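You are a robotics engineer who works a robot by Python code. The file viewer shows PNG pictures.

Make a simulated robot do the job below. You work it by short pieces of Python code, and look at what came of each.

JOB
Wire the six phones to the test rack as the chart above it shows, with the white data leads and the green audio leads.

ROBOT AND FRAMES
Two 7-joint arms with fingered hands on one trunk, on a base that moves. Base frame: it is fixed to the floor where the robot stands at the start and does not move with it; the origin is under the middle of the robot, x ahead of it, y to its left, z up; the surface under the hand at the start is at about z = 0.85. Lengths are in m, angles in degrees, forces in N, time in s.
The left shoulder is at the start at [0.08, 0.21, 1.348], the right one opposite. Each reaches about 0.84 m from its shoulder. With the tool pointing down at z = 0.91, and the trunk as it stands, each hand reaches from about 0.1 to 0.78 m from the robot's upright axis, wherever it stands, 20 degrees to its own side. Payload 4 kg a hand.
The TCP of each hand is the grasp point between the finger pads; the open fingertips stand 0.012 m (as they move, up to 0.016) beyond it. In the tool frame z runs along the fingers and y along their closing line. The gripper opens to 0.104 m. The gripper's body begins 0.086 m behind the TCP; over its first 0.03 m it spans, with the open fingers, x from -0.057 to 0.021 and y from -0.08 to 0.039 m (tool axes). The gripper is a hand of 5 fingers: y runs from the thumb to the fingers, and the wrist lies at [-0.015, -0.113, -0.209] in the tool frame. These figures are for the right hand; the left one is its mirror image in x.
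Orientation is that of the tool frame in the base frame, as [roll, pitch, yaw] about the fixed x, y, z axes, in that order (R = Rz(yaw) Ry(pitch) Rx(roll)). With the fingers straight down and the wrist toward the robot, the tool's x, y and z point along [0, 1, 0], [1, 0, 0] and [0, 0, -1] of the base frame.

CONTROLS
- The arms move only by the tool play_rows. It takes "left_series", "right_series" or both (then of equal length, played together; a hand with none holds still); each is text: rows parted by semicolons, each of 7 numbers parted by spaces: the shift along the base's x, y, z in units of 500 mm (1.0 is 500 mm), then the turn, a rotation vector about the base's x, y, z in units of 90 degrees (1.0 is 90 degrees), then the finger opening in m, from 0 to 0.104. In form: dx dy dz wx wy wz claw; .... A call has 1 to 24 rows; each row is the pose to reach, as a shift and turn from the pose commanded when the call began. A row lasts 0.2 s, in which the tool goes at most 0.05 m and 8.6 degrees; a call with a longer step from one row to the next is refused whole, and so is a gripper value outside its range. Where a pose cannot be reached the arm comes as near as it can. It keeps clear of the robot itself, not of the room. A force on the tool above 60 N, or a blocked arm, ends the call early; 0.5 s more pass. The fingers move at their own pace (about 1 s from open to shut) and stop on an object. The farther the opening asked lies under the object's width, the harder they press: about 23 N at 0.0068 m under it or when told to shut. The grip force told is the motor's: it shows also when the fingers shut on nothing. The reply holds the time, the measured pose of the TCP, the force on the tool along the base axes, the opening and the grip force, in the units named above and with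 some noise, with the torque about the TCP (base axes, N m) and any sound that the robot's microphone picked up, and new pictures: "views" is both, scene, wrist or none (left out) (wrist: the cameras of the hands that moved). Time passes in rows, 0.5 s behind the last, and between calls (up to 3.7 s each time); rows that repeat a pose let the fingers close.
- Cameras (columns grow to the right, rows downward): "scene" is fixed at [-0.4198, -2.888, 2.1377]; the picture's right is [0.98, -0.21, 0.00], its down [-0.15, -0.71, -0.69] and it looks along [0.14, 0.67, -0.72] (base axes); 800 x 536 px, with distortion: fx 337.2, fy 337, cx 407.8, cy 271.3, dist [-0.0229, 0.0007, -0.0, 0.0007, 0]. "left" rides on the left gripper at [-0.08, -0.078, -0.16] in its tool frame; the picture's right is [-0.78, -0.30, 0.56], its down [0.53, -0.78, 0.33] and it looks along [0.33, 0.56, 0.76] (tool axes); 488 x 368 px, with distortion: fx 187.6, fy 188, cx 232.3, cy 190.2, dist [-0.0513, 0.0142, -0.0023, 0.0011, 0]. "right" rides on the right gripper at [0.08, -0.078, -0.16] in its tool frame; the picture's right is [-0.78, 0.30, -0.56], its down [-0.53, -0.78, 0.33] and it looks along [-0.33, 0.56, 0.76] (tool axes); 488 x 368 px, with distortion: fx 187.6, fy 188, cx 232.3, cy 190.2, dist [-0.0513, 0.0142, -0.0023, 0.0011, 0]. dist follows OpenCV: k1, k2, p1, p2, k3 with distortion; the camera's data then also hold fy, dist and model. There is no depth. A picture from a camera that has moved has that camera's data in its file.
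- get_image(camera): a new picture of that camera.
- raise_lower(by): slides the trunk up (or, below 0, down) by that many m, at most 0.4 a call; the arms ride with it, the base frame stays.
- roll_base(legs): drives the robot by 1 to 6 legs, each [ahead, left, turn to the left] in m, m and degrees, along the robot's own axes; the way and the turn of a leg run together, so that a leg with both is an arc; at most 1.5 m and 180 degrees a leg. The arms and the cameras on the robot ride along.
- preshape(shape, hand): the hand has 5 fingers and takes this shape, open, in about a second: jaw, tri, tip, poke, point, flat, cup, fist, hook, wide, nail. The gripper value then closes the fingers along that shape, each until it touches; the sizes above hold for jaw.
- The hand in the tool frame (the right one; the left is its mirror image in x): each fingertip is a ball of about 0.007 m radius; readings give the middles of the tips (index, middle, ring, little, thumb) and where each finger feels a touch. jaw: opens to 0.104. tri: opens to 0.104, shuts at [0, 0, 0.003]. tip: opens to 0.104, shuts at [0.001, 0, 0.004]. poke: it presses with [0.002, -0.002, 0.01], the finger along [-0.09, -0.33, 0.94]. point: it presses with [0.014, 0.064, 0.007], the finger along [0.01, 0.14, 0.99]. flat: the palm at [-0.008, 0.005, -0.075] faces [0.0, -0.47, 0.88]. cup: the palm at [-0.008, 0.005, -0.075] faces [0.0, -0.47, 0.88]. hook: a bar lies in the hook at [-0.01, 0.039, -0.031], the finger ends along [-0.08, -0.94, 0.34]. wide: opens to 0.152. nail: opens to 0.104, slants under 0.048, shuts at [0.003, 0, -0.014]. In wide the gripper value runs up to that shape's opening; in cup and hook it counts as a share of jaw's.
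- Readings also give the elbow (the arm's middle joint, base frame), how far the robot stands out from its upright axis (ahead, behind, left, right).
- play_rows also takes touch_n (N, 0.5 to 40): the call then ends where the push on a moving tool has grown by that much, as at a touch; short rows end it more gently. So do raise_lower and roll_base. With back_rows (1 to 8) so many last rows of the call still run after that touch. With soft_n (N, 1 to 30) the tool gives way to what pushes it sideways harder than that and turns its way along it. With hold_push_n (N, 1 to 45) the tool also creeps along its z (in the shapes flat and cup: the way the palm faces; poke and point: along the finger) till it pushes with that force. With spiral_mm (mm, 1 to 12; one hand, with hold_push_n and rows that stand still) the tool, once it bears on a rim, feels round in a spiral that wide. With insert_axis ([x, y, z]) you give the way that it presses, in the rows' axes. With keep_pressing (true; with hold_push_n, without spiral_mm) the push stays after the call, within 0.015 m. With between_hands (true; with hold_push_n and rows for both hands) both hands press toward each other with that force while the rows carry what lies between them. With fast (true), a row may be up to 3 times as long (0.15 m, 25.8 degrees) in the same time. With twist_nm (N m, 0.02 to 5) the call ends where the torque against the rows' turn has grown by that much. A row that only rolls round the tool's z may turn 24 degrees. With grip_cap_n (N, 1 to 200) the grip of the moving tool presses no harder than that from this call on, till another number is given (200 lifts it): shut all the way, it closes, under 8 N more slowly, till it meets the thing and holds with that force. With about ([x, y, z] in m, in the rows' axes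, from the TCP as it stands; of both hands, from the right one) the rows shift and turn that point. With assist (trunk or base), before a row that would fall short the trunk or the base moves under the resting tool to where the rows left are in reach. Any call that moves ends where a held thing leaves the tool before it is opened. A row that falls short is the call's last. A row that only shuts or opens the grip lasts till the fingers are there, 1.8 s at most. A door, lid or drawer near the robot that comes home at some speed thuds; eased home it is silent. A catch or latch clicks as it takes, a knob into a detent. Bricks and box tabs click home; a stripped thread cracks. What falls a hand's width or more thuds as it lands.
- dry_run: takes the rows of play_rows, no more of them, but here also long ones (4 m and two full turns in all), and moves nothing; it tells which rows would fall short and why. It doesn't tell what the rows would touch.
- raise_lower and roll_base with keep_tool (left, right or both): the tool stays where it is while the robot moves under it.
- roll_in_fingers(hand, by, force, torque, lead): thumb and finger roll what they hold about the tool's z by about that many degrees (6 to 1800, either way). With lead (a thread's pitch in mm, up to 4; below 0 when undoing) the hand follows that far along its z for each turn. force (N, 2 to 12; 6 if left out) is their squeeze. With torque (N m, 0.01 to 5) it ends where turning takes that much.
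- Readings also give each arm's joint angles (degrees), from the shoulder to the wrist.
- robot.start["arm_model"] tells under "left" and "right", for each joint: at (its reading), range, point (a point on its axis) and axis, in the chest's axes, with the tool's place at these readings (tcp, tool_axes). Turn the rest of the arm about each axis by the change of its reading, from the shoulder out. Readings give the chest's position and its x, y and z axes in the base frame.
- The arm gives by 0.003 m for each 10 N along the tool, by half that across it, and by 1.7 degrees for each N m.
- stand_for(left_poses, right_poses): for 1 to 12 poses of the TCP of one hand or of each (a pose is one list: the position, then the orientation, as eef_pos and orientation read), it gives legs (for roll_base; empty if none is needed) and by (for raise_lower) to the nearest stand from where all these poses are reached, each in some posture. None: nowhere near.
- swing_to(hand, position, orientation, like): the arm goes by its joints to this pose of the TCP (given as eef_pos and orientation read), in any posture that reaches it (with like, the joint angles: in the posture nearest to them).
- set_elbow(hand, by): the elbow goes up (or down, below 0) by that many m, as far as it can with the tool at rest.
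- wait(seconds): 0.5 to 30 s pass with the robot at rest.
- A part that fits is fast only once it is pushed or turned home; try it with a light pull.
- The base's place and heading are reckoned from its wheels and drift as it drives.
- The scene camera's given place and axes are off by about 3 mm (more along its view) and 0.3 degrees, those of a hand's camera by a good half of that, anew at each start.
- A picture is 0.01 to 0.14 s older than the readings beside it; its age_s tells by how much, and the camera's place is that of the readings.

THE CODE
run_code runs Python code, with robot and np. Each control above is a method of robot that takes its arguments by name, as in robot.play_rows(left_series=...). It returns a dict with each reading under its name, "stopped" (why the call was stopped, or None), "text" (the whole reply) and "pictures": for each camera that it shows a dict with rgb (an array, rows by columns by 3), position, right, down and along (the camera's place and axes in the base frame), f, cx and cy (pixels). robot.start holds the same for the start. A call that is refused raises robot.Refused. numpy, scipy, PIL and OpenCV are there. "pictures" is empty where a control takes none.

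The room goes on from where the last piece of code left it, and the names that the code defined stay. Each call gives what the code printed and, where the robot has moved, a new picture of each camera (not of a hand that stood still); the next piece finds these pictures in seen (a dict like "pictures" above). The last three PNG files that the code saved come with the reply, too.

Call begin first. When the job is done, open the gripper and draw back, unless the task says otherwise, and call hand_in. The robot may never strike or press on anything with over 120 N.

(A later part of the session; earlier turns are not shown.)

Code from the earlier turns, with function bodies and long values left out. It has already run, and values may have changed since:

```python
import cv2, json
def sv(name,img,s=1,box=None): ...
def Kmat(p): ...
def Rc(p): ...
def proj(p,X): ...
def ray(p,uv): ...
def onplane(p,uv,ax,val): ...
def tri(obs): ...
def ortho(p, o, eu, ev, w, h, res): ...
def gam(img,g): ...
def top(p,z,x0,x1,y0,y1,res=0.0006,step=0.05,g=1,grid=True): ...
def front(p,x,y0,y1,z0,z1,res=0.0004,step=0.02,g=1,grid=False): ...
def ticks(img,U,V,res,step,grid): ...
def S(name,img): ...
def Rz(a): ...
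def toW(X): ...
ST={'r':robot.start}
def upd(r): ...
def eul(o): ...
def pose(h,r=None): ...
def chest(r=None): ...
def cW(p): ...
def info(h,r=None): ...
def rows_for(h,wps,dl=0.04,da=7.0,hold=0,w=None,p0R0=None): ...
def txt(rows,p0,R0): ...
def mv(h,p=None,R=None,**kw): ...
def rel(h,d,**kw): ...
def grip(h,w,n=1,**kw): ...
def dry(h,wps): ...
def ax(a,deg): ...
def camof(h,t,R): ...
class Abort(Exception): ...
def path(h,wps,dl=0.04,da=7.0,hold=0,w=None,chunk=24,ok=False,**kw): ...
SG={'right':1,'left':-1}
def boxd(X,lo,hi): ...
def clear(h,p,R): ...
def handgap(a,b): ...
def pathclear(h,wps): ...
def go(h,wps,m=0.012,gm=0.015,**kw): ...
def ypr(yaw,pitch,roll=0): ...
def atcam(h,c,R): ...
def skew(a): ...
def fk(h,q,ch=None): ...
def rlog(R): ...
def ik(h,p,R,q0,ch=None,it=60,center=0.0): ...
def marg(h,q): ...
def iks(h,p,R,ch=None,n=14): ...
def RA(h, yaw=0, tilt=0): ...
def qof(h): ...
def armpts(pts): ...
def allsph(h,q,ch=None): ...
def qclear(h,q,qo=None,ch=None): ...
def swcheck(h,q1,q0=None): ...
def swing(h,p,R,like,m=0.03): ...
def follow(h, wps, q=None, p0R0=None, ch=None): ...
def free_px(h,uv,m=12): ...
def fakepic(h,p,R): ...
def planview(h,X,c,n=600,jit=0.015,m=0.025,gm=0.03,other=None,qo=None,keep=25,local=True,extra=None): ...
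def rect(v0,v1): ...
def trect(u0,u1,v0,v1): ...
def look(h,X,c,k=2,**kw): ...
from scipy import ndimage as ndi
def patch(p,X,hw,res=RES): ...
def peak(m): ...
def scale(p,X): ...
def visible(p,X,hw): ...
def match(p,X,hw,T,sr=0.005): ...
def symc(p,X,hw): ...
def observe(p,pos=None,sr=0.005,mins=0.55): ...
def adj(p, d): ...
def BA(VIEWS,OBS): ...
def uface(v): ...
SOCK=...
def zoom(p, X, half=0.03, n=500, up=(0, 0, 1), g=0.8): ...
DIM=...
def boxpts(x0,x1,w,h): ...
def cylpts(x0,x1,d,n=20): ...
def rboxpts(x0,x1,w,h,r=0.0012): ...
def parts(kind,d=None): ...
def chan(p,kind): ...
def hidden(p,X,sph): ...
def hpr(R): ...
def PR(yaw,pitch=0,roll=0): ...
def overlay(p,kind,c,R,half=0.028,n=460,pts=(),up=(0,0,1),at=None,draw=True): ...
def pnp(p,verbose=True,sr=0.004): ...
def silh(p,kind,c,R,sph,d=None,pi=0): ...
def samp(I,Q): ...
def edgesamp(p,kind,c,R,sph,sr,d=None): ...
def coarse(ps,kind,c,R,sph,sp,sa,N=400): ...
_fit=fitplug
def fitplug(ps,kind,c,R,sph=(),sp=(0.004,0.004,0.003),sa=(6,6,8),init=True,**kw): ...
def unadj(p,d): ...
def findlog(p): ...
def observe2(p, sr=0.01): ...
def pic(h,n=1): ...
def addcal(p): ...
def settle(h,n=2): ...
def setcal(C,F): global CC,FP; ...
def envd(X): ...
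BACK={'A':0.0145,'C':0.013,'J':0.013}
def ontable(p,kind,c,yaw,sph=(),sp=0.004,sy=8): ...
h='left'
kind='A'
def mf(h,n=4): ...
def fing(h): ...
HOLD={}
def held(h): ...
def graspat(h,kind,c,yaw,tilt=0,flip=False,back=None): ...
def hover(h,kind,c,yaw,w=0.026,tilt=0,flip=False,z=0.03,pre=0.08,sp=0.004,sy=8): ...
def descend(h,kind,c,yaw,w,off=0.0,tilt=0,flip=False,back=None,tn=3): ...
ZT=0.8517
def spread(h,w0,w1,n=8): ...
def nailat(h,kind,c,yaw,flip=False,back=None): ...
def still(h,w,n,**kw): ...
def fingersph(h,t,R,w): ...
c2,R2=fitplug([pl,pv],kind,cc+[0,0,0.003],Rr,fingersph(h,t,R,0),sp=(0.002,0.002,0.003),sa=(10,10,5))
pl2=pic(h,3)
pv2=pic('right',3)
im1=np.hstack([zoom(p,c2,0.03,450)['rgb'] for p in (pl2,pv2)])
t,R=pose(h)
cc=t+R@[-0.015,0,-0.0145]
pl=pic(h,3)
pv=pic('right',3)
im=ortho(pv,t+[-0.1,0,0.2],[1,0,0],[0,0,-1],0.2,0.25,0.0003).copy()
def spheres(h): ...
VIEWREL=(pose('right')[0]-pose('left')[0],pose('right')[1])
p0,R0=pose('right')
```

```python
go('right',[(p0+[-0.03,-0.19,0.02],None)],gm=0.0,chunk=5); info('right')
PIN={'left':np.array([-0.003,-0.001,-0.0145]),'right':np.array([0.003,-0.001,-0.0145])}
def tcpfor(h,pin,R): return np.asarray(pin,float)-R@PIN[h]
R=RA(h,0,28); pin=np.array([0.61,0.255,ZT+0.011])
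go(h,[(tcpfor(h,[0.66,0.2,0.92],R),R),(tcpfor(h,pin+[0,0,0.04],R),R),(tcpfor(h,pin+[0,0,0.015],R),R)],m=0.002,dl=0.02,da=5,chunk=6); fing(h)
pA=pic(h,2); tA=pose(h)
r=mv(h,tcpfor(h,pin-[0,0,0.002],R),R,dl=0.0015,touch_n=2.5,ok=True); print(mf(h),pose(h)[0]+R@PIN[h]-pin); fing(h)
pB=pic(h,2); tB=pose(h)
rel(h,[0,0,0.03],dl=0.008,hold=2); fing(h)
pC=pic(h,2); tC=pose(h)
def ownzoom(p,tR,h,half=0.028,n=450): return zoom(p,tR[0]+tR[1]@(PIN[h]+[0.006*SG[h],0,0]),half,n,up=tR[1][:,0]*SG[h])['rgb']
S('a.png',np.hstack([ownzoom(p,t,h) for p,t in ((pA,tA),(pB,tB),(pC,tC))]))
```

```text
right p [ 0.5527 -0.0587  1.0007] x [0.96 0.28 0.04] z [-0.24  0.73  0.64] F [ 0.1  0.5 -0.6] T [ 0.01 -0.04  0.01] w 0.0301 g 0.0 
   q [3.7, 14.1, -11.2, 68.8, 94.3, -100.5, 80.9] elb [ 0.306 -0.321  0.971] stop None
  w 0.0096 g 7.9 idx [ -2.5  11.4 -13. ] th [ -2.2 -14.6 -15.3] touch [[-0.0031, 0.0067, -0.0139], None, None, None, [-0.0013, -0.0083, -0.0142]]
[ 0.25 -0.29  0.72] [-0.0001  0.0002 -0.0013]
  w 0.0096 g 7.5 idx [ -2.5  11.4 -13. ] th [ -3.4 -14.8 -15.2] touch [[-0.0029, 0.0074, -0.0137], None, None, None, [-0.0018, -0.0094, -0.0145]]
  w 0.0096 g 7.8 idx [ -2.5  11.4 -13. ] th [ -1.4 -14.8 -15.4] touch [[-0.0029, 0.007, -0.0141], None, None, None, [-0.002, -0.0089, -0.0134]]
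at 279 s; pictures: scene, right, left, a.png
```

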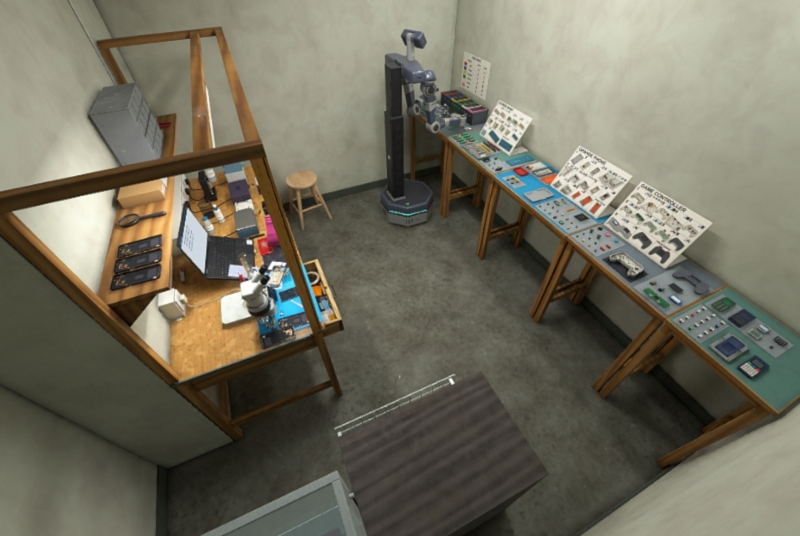

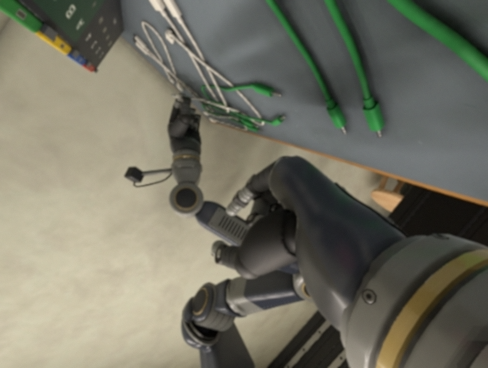

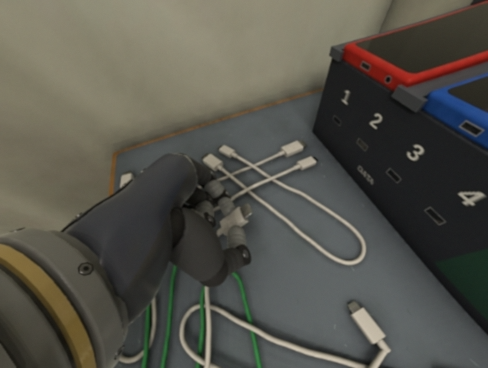

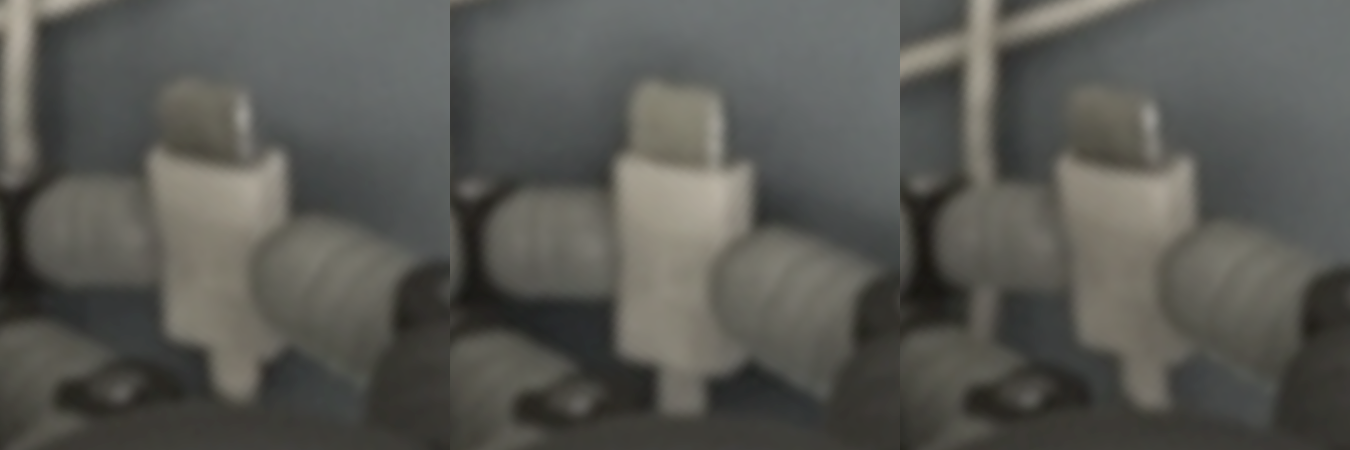

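```python
R=RA(h,0,25)
mv(h,tcpfor(h,pin+[0,0,0.012],R),R,dl=0.006)
r=mv(h,tcpfor(h,pin-[0,0,0.004],R),R,dl=0.0015,touch_n=2.5,ok=True); print(mf(h),pose(h)[0]+R@PIN[h]-pin); fing(h)
still(h,0.026,4); fing(h)
p=pic(h,2); t,R=pose(h)
c,Rp=ontable(p,kind,t+R@PIN[h]+[0.0145,0,0],0,fingersph(h,t,R,0))
S('a.png',overlay(p,kind,c,Rp,0.04,500))
```

```text
STOPPED stopped in row 13 (left hand): the force on the tool changed by as much as was asked; the commanded pose now lies on the row's line, as far along as the tool got
[ 0.6  -0.51  2.23] [ 0.0009  0.0009 -0.0035]
  w 0.0098 g 7.7 idx [ -2.5  11.4 -13. ] th [ -3.8 -15.3 -14.9] touch [[-0.0031, 0.0071, -0.0135], None, None, None, [-0.0013, -0.0084, -0.0138]]
  w 0.0268 g 0.2 idx [ -1.9  19.9 -14.1] th [ -3.3 -20.4 -15.2] touch None
A front [629.7 270.5 856. ] ypr [40.8 -0.4 -0.7] n [78] rms [0.15] sd [0.2 0.3 0.6 1.4 1.6 0.9]
at 286 s; pictures: scene, left, a.png
```

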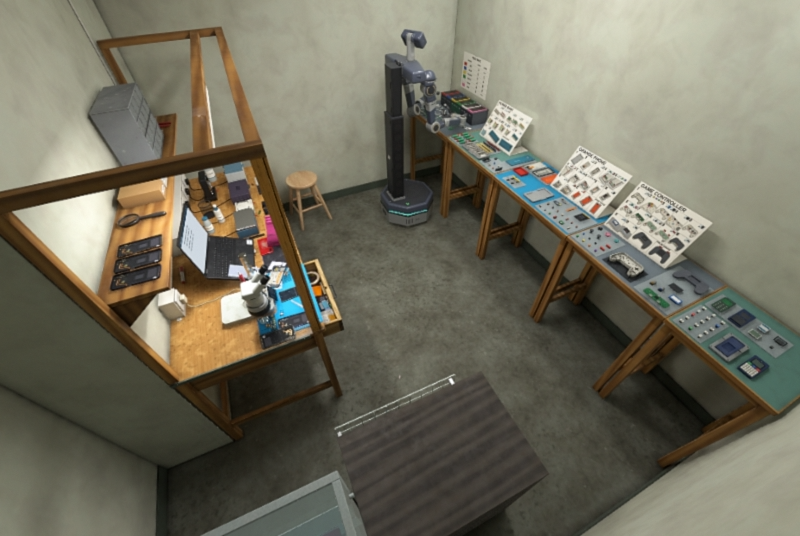

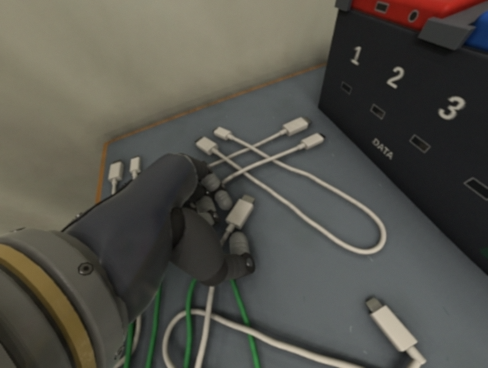

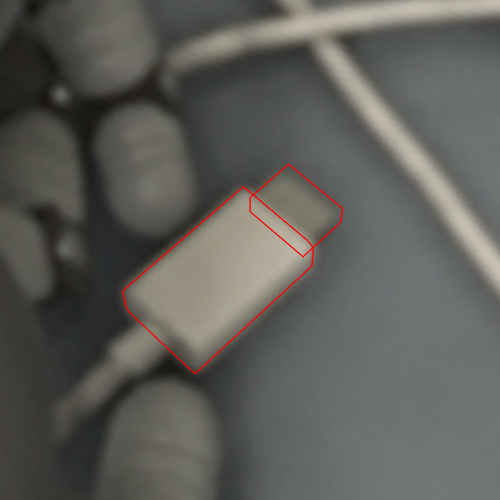

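```python
def nailat(h,kind,c,yaw,tilt=0,flip=False,back=None):
    R=RA(h,yaw+(180 if flip else 0),tilt); d=PR(yaw)[:,0]
    f=np.array(c,float)-d*(back or BACK[kind]); f[2]=ZT+0.0075
    return tcpfor(h,f,R),R
def nailpick(h,kind,c,Rp,tilt=0,flip=False,back=None,w=None,cap=5,push=3,off=0.0,lift=0.024):
    yaw=hpr(Rp)[0]; w=w or DIM[kind]['W']+0.010
    t,R=nailat(h,kind,c,yaw,tilt,flip,back); t=t+R[:,1]*off
    mv(h,t+[0,0,0.018],R,hold=2,dl=0.01,da=5,w=w)
    mv(h,t+[0,0,0.014],R,hold=1)
    r=mv(h,t+[0,0,-0.004],R,dl=0.0015,touch_n=2.5,ok=True); print('touch at',((pose(h)[0]-t)*1000).round(1)); fing(h)
    dn=[0,0,-1.]
    r=still(h,w,3,hold_push_n=push,insert_axis=dn); print(r['stopped'],((pose(h)[0]-t)*1000).round(1),r[h+'_mean force']); fing(h)
    r=still(h,0.0,3,hold_push_n=push,grip_cap_n=cap,insert_axis=dn); print(r['stopped'],((pose(h)[0]-t)*1000).round(1),r[h+'_mean force']); fing(h)
    tG,RG=pose(h); HOLD[h]=(kind,RG.T@(c+[0,0,0.004]-tG),RG.T@Rp)
    rel(h,[0,0,lift],dl=0.008,hold=2); fing(h)
rel(h,[0,0,0.02],dl=0.008)
nailpick(h,kind,c,Rp,tilt=20)
pC=pic(h,2); tC=pose(h)
S('a.png',np.hstack([ownzoom(p,t,h) for p,t in ((pA,tA),(pC,tC))]))
```

```text
STOPPED stopped in row 12 (left hand): the force on the tool changed by as much as was asked; the commanded pose now lies on the row's line, as far along as the tool got
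touch at [ 1.7 -0.1 -0.6]
  w 0.0266 g 0.0 idx [ -1.9  19.9 -14.1] th [ -1.7 -20.5 -15. ] touch None
None [ 1.6 -0.4 -1.1] [0.19, -0.41, 2.55]
  w 0.0266 g 0.1 idx [ -1.9  19.9 -14.1] th [ -1.7 -20.5 -15. ] touch [[0.0019, 0.0148, -0.0083], None, None, None, [0.0024, -0.0239, -0.0076]]
None [ 1.  -1.2 -2.3] [0.9, -0.06, 2.99]
  w 0.0131 g 5.2 idx [ -2.7  12.  -13.2] th [ -2.4 -15.7 -16. ] touch [[-0.0003, 0.0086, -0.0119], None, None, None, [-0.0017, -0.0103, -0.0142]]
  w 0.0107 g 3.5 idx [ -3.8  12.  -13.3] th [ -2.9 -15.  -14.7] touch [[-0.0029, 0.0068, -0.0133], None, None, None, [-0.0018, -0.0088, -0.0124]]
at 297 s; pictures: scene, left, a.png
```

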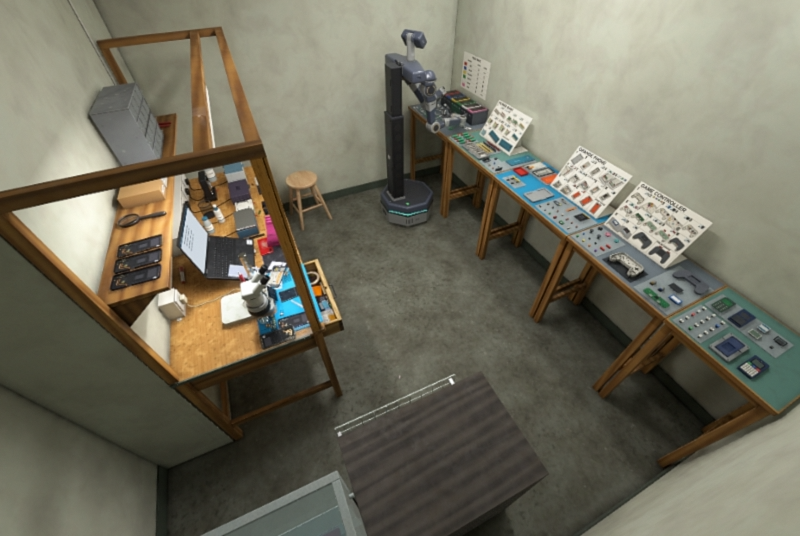

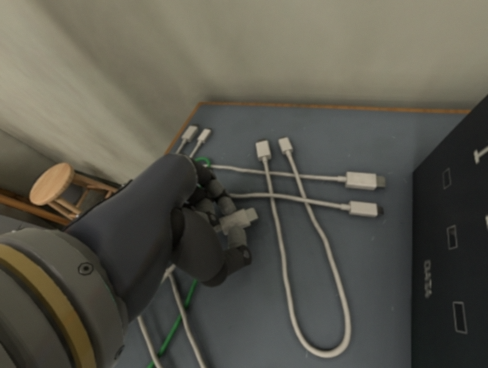

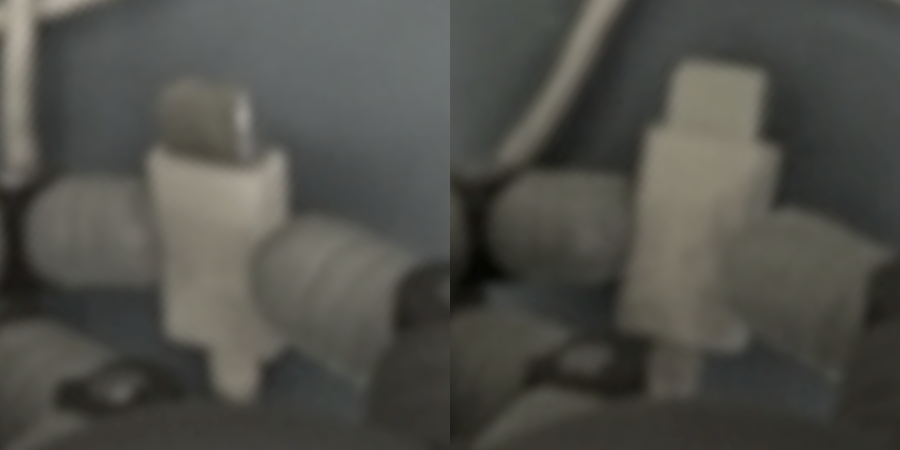

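```python
still(h,0.0,3,grip_cap_n=8); fing(h)
R=RA(h,0,14); pin=SOCK['4']+[-0.0235-0.02,0,0]
go(h,[(tcpfor(h,[0.66,0.24,0.905],R),R),(tcpfor(h,pin,R),R)],m=0.005,dl=0.02,da=5,chunk=6,hold=2); fing(h); info(h)
cc=pin+[0.012,0,0]
pv=look('right',[cc+[0.04,0,0],cc-[0.04,0,0],cc+[0.03,0,0.06],cc-[0,0,0.015],cc+[0.03,-0.06,0.03]],cc+[-0.02,-0.17,0.025],jit=0.015,gm=0.02,n=5000,m=0.015); info('right')
pl=pic(h,3); pv=pic('right',3); print(pv['position'])
pv=pnp(pv)
def side(p,v,u0,u1,z0,z1,res=0.0001,step=0.005,g=0.8):
    im=gam(ortho(p,[u0,v,z1],[1,0,0],[0,0,-1],u1-u0,z1-z0,res),g).copy(); return ticks(im,(u0,1),(z1,-1),res,step,True)
S('a.png',np.hstack([zoom(p,cc,0.035,600)['rgb'] for p in (pl,pv)]))
```

```text
w 0.0114 g 3.5 idx [ -3.6  11.8 -14.1] th [ -2.9 -15.  -14.7] touch [[-0.0046, 0.0068, -0.0134], None, None, None, [-0.0016, -0.0093, -0.0132]]
  w 0.0105 g 3.7 idx [ -3.5  11.3 -13.4] th [ -2.7 -13.9 -15. ] touch [[-0.0022, 0.0058, -0.0105], None, None, None, [-0.0012, -0.0093, -0.0087]]
left p [0.7279 0.1991 0.8832] x [-0.97 -0.   -0.24] z [ 0.24 -0.   -0.97] F [ 0.2 -1.4 -0.7] T [ 0.01 -0.01  0.01] w 0.0105 g 3.7 
   q [-43.9, 47.1, 75.0, 76.8, -75.2, -65.7, 75.2] elb [ 0.395 -0.058  1.064] stop None
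right p [0.6138 0.2008 0.9488] x [0.99 0.13 0.05] z [-0.14  0.83  0.54] F [-0.1  0.4  0.6] T [-0.01  0.01  0.01] w 0.0301 g 0.1 
   q [-33.4, 41.2, -11.4, 26.4, 106.6, -59.7, 63.1] elb [ 0.407 -0.216  1.032] stop None
[0.7179 0.0376 0.9308]
pnp: few ['L3', 'L4']
at 304 s; pictures: scene, right, left, a.png
```

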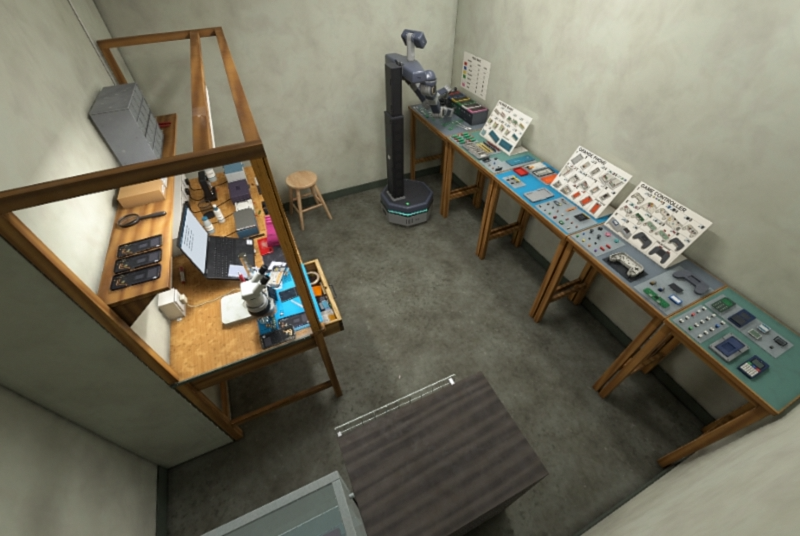

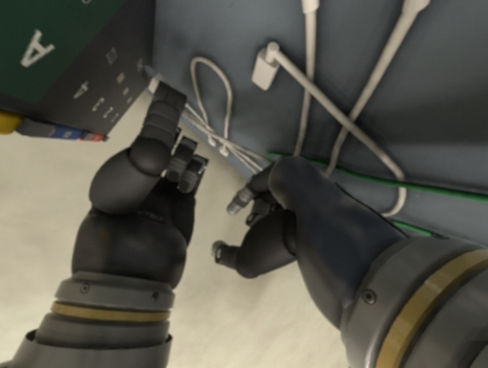

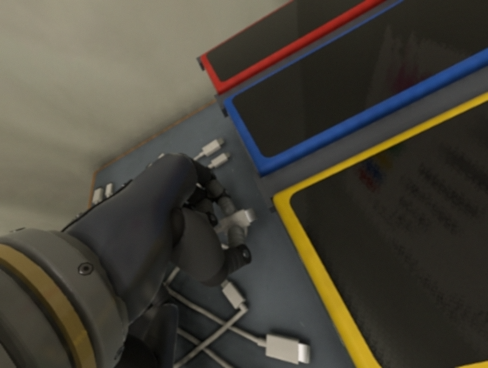

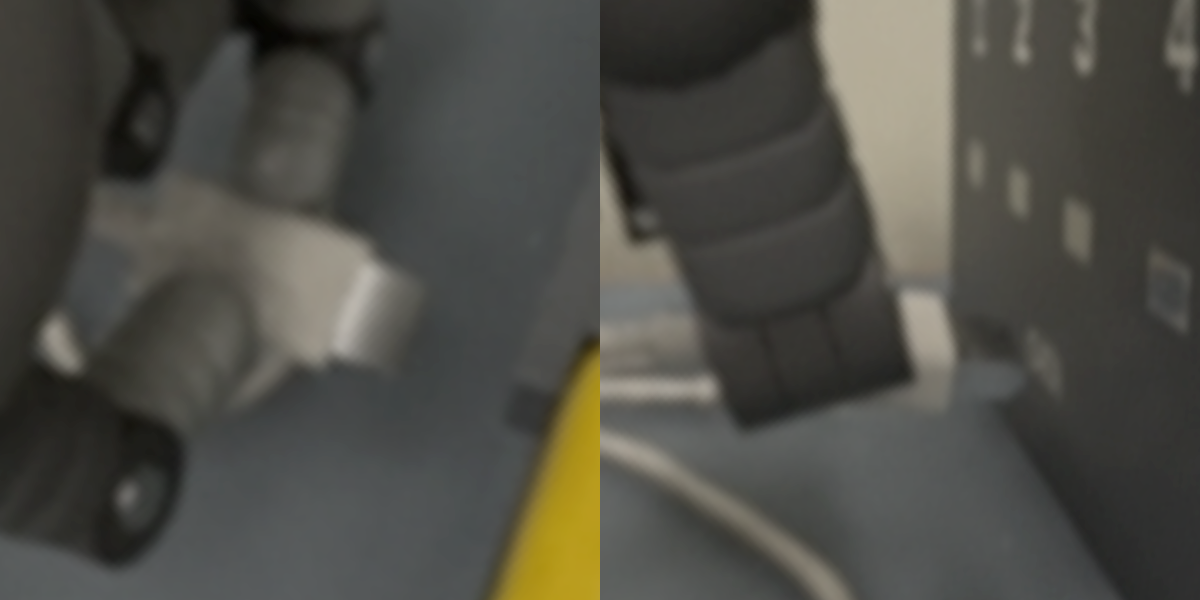

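```python
PV4=pose('right')
def rpark():
    p0,R0=pose('right'); go('right',[(p0+[-0.04,-0.08,0.02],None),([0.55,-0.06,1.0],None)],gm=0.0,chunk=6,m=0.005)
rpark()
R=RA(h,35,10); pin=np.array([0.61,0.255,ZT+0.011])
go(h,[(tcpfor(h,[0.67,0.22,0.895],RA(h,15,12)),RA(h,15,12)),(tcpfor(h,pin+[0,0,0.025],R),R),(tcpfor(h,pin+[0,0,0.012],R),R)],m=0.002,dl=0.015,da=4,chunk=6); fing(h)
r=mv(h,tcpfor(h,pin-[0,0,0.005],R),R,dl=0.0015,touch_n=2.5,ok=True); fing(h)
still(h,0.028,4); rel(h,[0,0,0.02],dl=0.008,hold=2)
p=pic(h,2); t,R=pose(h)
c,Rp=ontable(p,kind,pin+PR(38)[:,0]*0.0145,38,fingersph(h,t,R,0))
S('a.png',overlay(p,kind,c,Rp,0.04,500))
```

```text
w 0.0105 g 3.4 idx [ -3.5  11.3 -13.4] th [ -2.7 -13.9 -15. ] touch [[-0.0024, 0.006, -0.0108], None, None, None, [-0.0014, -0.009, -0.0091]]
STOPPED stopped in row 11 (left hand): the force on the tool changed by as much as was asked; the commanded pose now lies on the row's line, as far along as the tool got
  w 0.0098 g 4.8 idx [ -3.9  12.1 -12.9] th [ -2.7 -13.9 -15. ] touch [[-0.0034, 0.0064, -0.0119], None, None, None, [-0.0012, -0.0078, -0.0091]]
A front [622.1 265.4 855.4] ypr [37.8 -0.4 -0.2] n [51] rms [0.1] sd [0.4 0.3 0.6 1.4 1.4 1.1]
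at 316 s; pictures: scene, right, left, a.png
```

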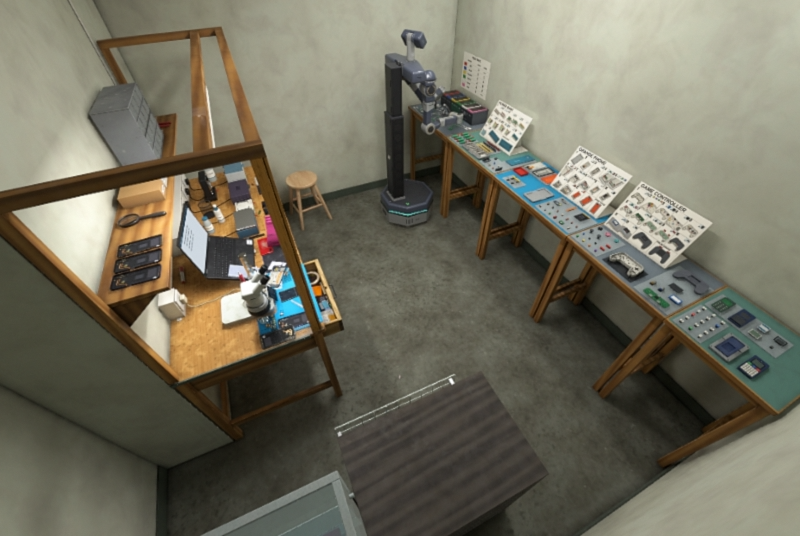

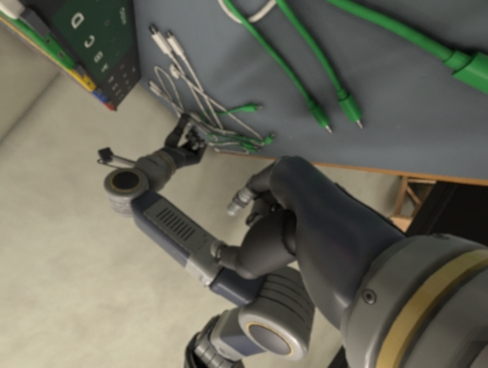

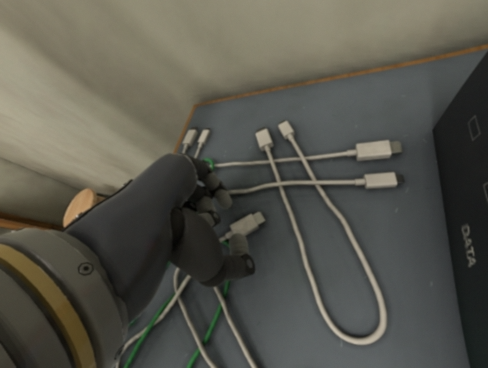

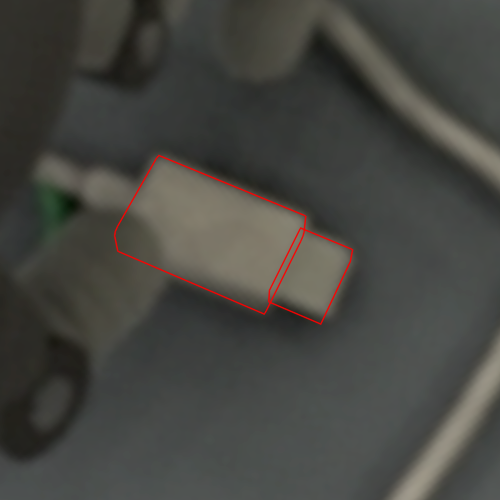

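```python
rel(h,[0,0,0.03],dl=0.01)
upd(robot.preshape(shape='tip',hand=h)); grip(h,0.045,2); grip(h,0.034,2); grip(h,0.026,2)
p1,t,R=descend(h,kind,c,hpr(Rp)[0],0.026,back=0.016)
for pn in (3,6):
    r=still(h,0.026,6,hold_push_n=pn); print(r['stopped'],pose(h)[0],r[h+'_mean force']); fing(h)
r=still(h,0.0,3,hold_push_n=6,grip_cap_n=4); print(r['stopped'],pose(h)[0],r[h+'_mean force']); fing(h)
pB=pic(h,2); tB=pose(h)
S('a.png',overlay(pB,kind,c,Rp,0.04,500))
```

```text
STOPPED stopped in row 12 (left hand): the force on the tool changed by as much as was asked; the commanded pose now lies on the row's line, as far along as the tool got
down: z 0.8623 dz -1.4 dxy [ 1.7 -0.9] F [0.19 0.17 0.34]
  w 0.0233 g 0.1 idx [ 0.2 19.2  4.6] th [  0.4 -21.1   3.4] touch [[-0.0032, 0.0222, 0.0131], None, None, None, None]
None [0.6112 0.2547 0.8622] [0.0, -0.02, 2.7]
  w 0.0241 g 0.0 idx [ 0.2 19.2  4.6] th [  0.4 -21.1   3.4] touch [[-0.0022, 0.0223, 0.0131], None, None, None, None]
None [0.6103 0.2549 0.862 ] [-0.23, -0.57, 5.4]
  w 0.0272 g 0.1 idx [ 0.4 18.9  4.2] th [  0.4 -21.1   3.4] touch [[-0.0025, 0.0208, 0.0123], None, None, None, [-0.0034, -0.0236, 0.012]]
None [0.6091 0.2577 0.8629] [-1.52, 1.07, 6.78]
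  w 0.0105 g 3.3 idx [-0.3 15.3  5.1] th [ -0.1 -14.3   2.8] touch [[-0.0036, 0.0163, 0.0117], None, None, None, [0.0008, -0.0075, 0.0037]]
at 332 s; pictures: scene, left, a.png
```

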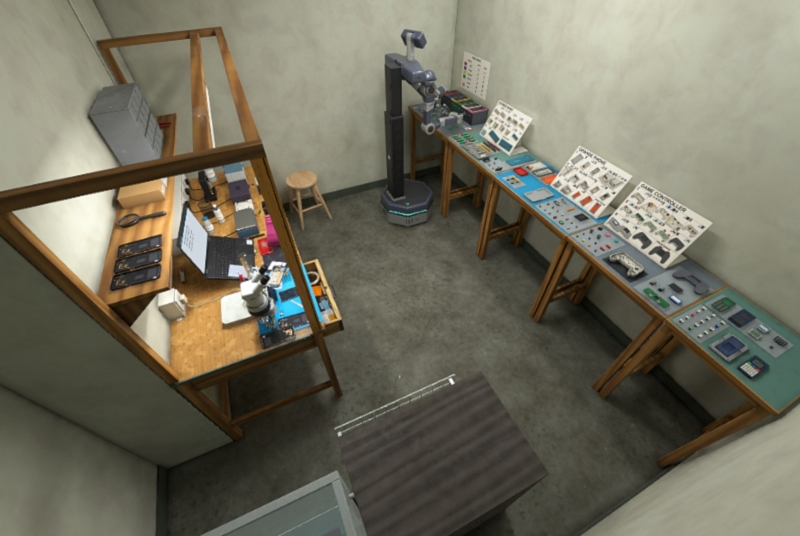

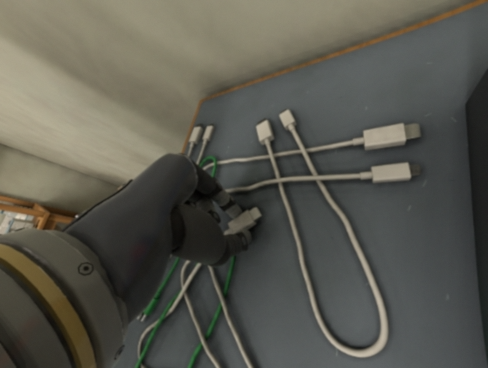

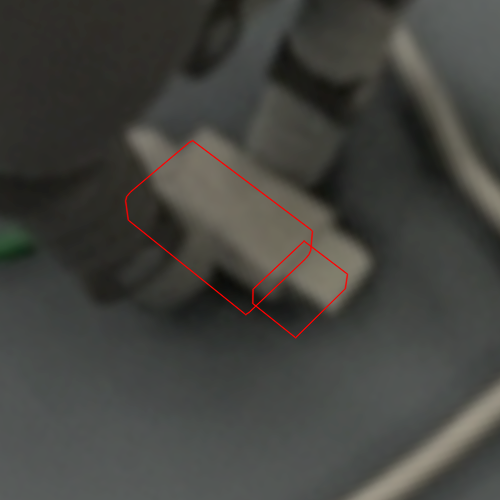

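```python
ZT=0.8503
still(h,0.028,3); rel(h,[0,0,0.03],dl=0.008)
def tonail(h,w=0.026):
    upd(robot.preshape(shape='nail',hand=h)); grip(h,0.045,2); grip(h,0.034,2); grip(h,w,2)
tonail(h)
p=pic(h,2); t,R=pose(h)
c,Rp=ontable(p,kind,c,38,fingersph(h,t,R,0))
def nailpick(h,kind,c,Rp,tilt=0,flip=False,back=None,w=None,cap=5,push=3,off=0.0,lift=0.024):
    yaw=hpr(Rp)[0]; w=w or DIM[kind]['W']+0.010
    t,R=nailat(h,kind,c,yaw,tilt,flip,back); t=t+R[:,1]*off
    mv(h,t+[0,0,0.018],R,hold=2,dl=0.01,da=5,w=w)
    mv(h,t+[0,0,0.014],R,hold=1)
    r=mv(h,t+[0,0,-0.003],R,dl=0.0015,touch_n=2.5,ok=True); print('touch at',((pose(h)[0]-t)*1000).round(1))
    dn=[0,0,-1.]
    r=still(h,w,4,hold_push_n=push,insert_axis=dn); print(r['stopped'],((pose(h)[0]-t)*1000).round(1),r[h+'_mean force']); fing(h)
    r=still(h,0.0,3,hold_push_n=push,grip_cap_n=cap,insert_axis=dn); print(r['stopped'],((pose(h)[0]-t)*1000).round(1),r[h+'_mean force']); fing(h)
    tG,RG=pose(h); HOLD[h]=(kind,RG.T@(c+[0,0,0.003]-tG),RG.T@Rp)
    if lift: rel(h,[0,0,lift],dl=0.008,hold=2); fing(h)
nailpick(h,kind,c,Rp,back=0.019)
pD=pic(h,2); tD=pose(h)
still(h,0.0,3,grip_cap_n=8); fing(h)
pE=pic(h,2); tE=pose(h)
S('a.png',np.hstack([ownzoom(p,t,h) for p,t in ((pA,tA),(pD,tD),(pE,tE))]))
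```

```text
A front [620.8 267.7 853.9] ypr [39.3 -1.1  0.6] n [53] rms [0.14] sd [0.5 0.3 0.6 1.5 1.5 1. ] 
STOPPED stopped in row 11 (left hand): the force on the tool changed by as much as was asked; the commanded pose now lies on the row's line, as far along as the tool got
touch at [-0.8  0.2  0.2]
None [-0.7 -0.1  0.7] [0.44, -0.41, 2.94]
  w 0.0263 g 0.0 idx [ -2.1  20.4 -13.8] th [ -2.6 -20.9 -15.4] touch [[-0.006, 0.0156, -0.0072], None, None, None, None]
None [-0.8 -0.2  0.2] [-0.66, 0.54, 2.67]
  w 0.0122 g 5.1 idx [ -3.8  12.6 -13.3] th [ -2.5 -13.9 -15.6] touch [[-0.0042, 0.0112, -0.0119], None, None, None, [-0.0025, -0.009, -0.0149]]
  w 0.0115 g 5.1 idx [ -3.8  12.6 -13.3] th [ -3.1 -14.5 -14.6] touch [[-0.0027, 0.0086, -0.0136], None, None, None, [-0.0018, -0.009, -0.0152]]
  w 0.0095 g 7.9 idx [ -3.9  11.6 -13.9] th [ -2.2 -14.7 -14.9] touch [[-0.0043, 0.0066, -0.013], None, None, None, [-0.0022, -0.0097, -0.0146]]
at 350 s; pictures: scene, left, a.png
```

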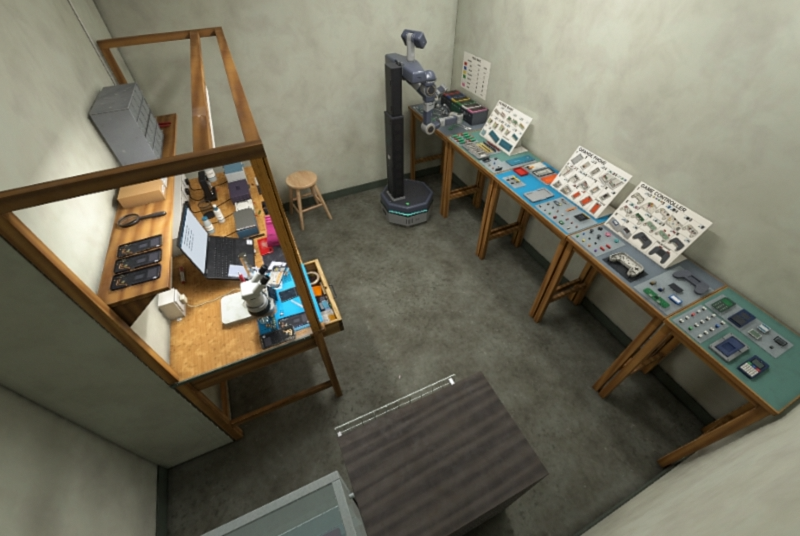

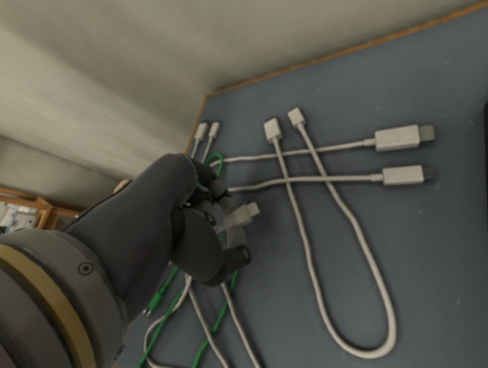

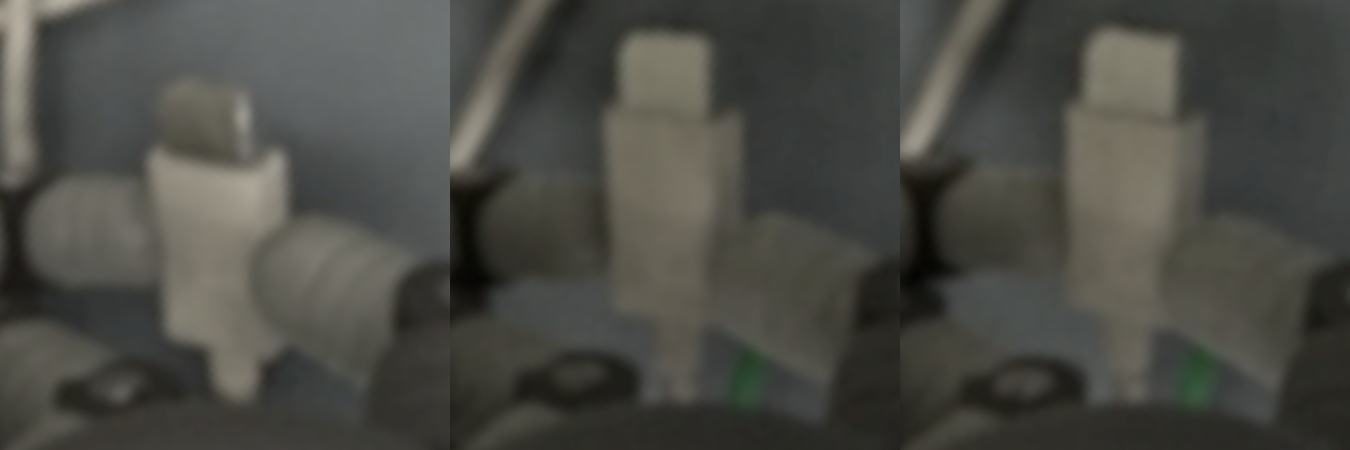

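```python
BK=0.019
R=RA(h,0,2); pin=SOCK['4']+[-BK-0.009-0.028,0,0]
go(h,[(tcpfor(h,[0.66,0.24,0.905],RA(h,15,2)),RA(h,15,2)),(tcpfor(h,pin,R),R)],m=0.005,dl=0.02,da=5,chunk=6,hold=2); fing(h); info(h)
go('right',[(PV4[0]+[-0.02,-0.08,0.01],PV4[1]),(PV4[0]+[0.0,0,0.0],PV4[1])],chunk=6,hold=2,m=0.01)
pl=pic(h,3); pv=pic('right',3)
cc=pin+[0.015,0,0]
def edgesamp(p,kind,c,R,sph,sr,d=None,pis=(0,1)):
  out=[]
  for pi in pis:
    s=silh(p,kind,c,R,sph,d,pi)
    if s is None: continue
    a,b,t,n,Xl,uv=s
    o=np.arange(-sr-0.5,sr+0.51,0.1); Q=uv[:,None]+n[:,None]*o[None,:,None]
    A=np.sqrt(p['rgb'].astype(np.float32))*16
    if kind=='J' and pi==0: g=np.abs(ndi.gaussian_filter1d(samp(chan(p,kind),Q),4,axis=1,order=1,mode='nearest')*10)
    else:
        G=ndi.gaussian_filter1d(samp(A,Q),4,axis=1,order=1,mode='nearest')*10
        g=np.sqrt((G.mean(2))**2+(1.5*(G[...,0]-G[...,2]))**2)
    k=(g*np.exp(-0.5*(o/(sr*1.2))**2)).argmax(1)
    gm=g[np.arange(len(k)),k]; ok=(k>3)&(k<len(o)-4)&(gm>3)
    ok&=(gm>=g[np.arange(len(k)),np.clip(k+3,0,len(o)-1)])&(gm>=g[np.arange(len(k)),np.clip(k-3,0,len(o)-1)])
    w=np.clip(g-0.6*gm[:,None],0,None)*(np.abs(o[None]-o[k][:,None])<1.0); off=(w*o).sum(1)/np.maximum(w.sum(1),1e-9)
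    if ok.any(): out.append((pi,a[ok],b[ok],t[ok],n[ok],(uv+n*off[:,None])[ok],np.clip(gm[ok]/15,0.3,1)*(0.8 if pi else 1)))
  return out
def fitheld(h,ps,kind,bk,c=None,R=None,srs=(2.5,2,1.5,1,1),sp=(0.002,0.001,0.0015),sa=(6,8,4)):
    t,T=pose(h); f=np.array(ST['r'][h+'_fingertips'])
    if R is None:
        R=T@RA(h,0,0).T; c=t+T@PIN[h]+R[:,0]*bk
    c,R=_fit(ps,kind,c,R,fingersph(h,t,T,0),sp,sa,srs=srs)
    print('  rel. to pinch (mm)',(R.T@(c-t-T@PIN[h])*1000).round(1),'in hand',hpr(RA(h,0,0)@T.T@R),'tip',((c+R[:,0]*DIM[kind]['l'])*1000).round(1))
    HOLD[h]=(kind,T.T@(c-t),T.T@R); return c,R
c,Rp=fitheld(h,[pl,pv],kind,BK)
S('a.png',np.vstack([np.hstack([overlay(p,kind,c,Rp,0.028,500,draw=d,pts=[SOCK['4']]) for p in (pl,pv)]) for d in (False,True)]))
```

```text
w 0.0095 g 7.8 idx [ -2.8  11.  -13. ] th [ -2.2 -14.7 -14.9] touch [[-0.0031, 0.0066, -0.0135], None, None, None, [-0.0024, -0.0088, -0.0142]]
left p [0.7097 0.1978 0.8822] x [-1.    0.01 -0.03] z [ 0.03 -0.   -1.  ] F [-0.9 -0.1 -0.6] T [ 0.01  0.02 -0.02] w 0.0095 g 7.8 
   q [-39.6, 50.5, 72.3, 71.6, -80.9, -74.8, 70.1] elb [ 0.42  -0.052  1.07 ] stop None
A front [732.2 197.8 895.9] ypr [-3.6  8.  -4.9] n [29, 12, 21, 11] rms [0.07, 0.42, 0.33, 0.13] sd [0.2 0.2 0.2 1.8 1.5 1.6] 
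  rel. to pinch (mm) [18.9  0.6 -4.1] in hand [-3.4  6.  -5. ] tip [741.1 197.2 897.1]
at 356 s; pictures: scene, right, left, a.png
```

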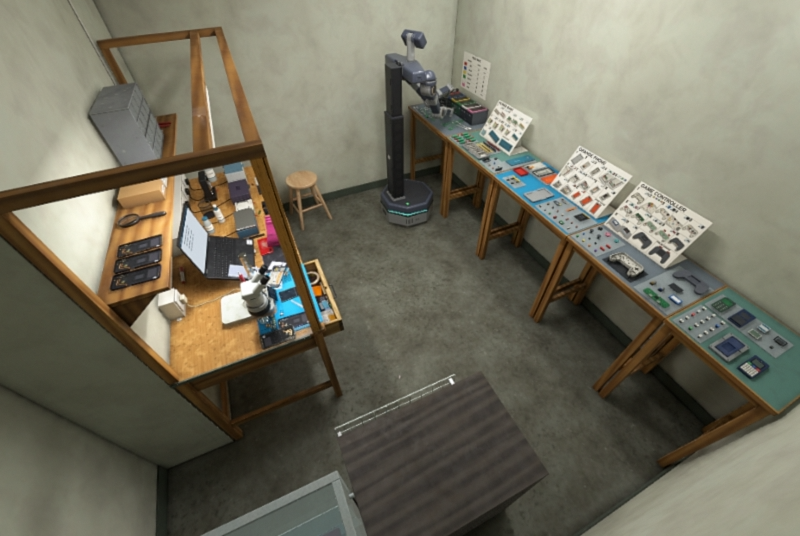

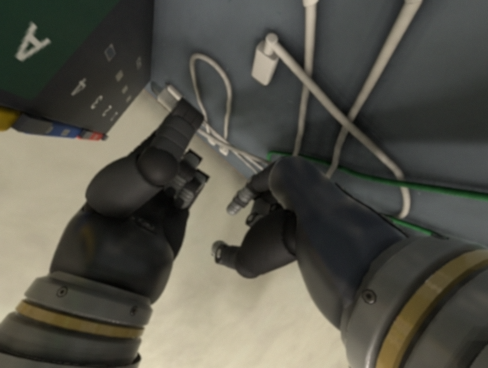

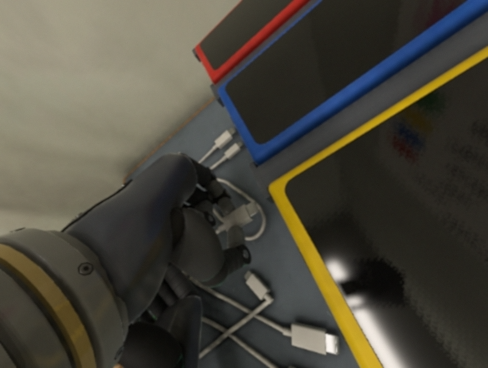

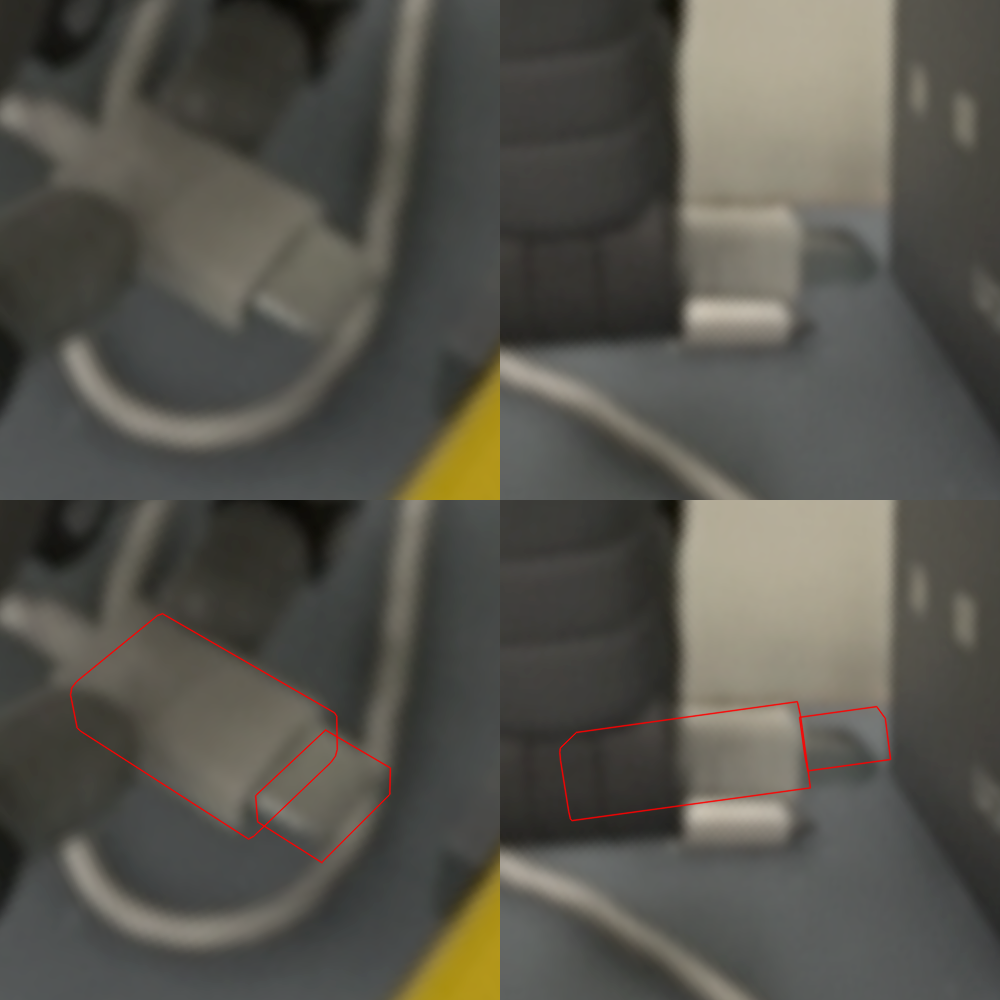

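```python
t1=pose(h)
rel(h,[0,0,0.022],dl=0.008,hold=2); t2=pose(h)
pl_b=pic(h,3); pv_b=pic('right',3)
SS=5
def faces(kind,d=None):
    # list of convex parts -> list of (part id, polygon, normal)
    d=d or DIM[kind]; out=[]
    def prism(pid,x0,x1,prof,prof1=None):
        prof1=prof if prof1 is None else prof1; n=len(prof)
        A=np.c_[np.full(n,x0),prof];B=np.c_[np.full(n,x1),prof1]
        for i in range(n):
            j=(i+1)%n; e=prof[j]-prof[i]; nn=np.array([0,e[1],-e[0]]); out.append((pid,np.array([A[i],A[j],B[j],B[i]]),nn/np.linalg.norm(nn)))
        out.append((pid,A,np.array([-1.,0,0]))); out.append((pid,B,np.array([1.,0,0])))
    def rr(w,h,r): return np.array([[w/2,-h/2+r],[w/2,h/2-r],[w/2-r,h/2],[-w/2+r,h/2],[-w/2,h/2-r],[-w/2,-h/2+r],[-w/2+r,-h/2],[w/2-r,-h/2]])
    def cc_(dm,n=12): a=np.arange(n)*2*np.pi/n; return np.c_[np.cos(a),np.sin(a)]*dm/2*1.015
    prism(2,-d['L']-0.008,-d['L'],cc_(0.0058,8))
    if kind=='J': prism(0,-d['L'],0,cc_(d['W'])); prism(1,0,d['l'],cc_(d['w'],8))
    else: prism(0,-d['L'],0,rr(d['W'],d['H'],0.0008)); prism(1,0,d['l'],rr(d['w'],d['h'],0.0005))
    return out
def cover(p,kind,c,R,box,vis,FA,blur):
    x0,y0,x1,y1=box; W,H=(x1-x0),(y1-y0)
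    lab=np.zeros((H*SS,W*SS),np.uint8)
    front=(p['position']-c)@R[:,0]
    order=[2,0,1] if front>0 else ([1,0,2] if front<-DIM[kind]['L'] else [1,2,0])
    UV=proj(p,c+np.vstack([FA[i][1] for i in vis])@R.T); UV=np.round(((UV-[x0,y0]+0.5)*SS-0.5)*16).astype(np.int32)
    st=np.cumsum([0]+[len(FA[i][1]) for i in vis])
    for pid in order:
        for k,i in enumerate(vis):
            if FA[i][0]==pid: cv2.fillConvexPoly(lab,UV[st[k]:st[k+1]],k+1,cv2.LINE_8,4)
    C=np.stack([cv2.GaussianBlur(cv2.resize((lab==k+1).astype(np.float32),(W,H),interpolation=cv2.INTER_AREA),(0,0),blur) for k in range(len(vis))],-1)
    return C
def warpbg(p,pb,box,zpl):
    x0,y0,x1,y1=box; g=np.stack(np.meshgrid(np.arange(x0,x1),np.arange(y0,y1)),-1).reshape(-1,2)
    if zpl is None: return pb['rgb'][y0:y1,x0:x1].astype(np.float32)
    uv=proj(pb,onplane(p,g,2,zpl)).reshape(y1-y0,x1-x0,2); return samp(pb['rgb'].astype(np.float32),uv)
for a,b in ((pv,pv_b),(pl,pl_b)): print(np.linalg.norm(a['position']-b['position']))
ims=[]
for p,pb,tt in ((pv,pv_b,t1),(pv_b,pv,t2)):
    X=tt[0]+tt[1]@(PIN[h]+[-0.015,0,0]); a=zoom(p,X,0.025,450)['rgb'];q=dict(p);q['rgb']=pb['rgb'];b=zoom(q,X,0.025,450)['rgb']
    ims.append(np.hstack([a,b,np.clip(128+2*(a.astype(int)-b),0,255).astype(np.uint8)]))
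S('a.png',np.vstack(ims))
S('b.png',np.hstack([ownzoom(p,t,h) for p,t in ((pl,t1),(pl_b,t2))]))
```

```text
0.0006699157641947901
0.021002348230487047
at 357 s; pictures: scene, left, a.png, b.png
```

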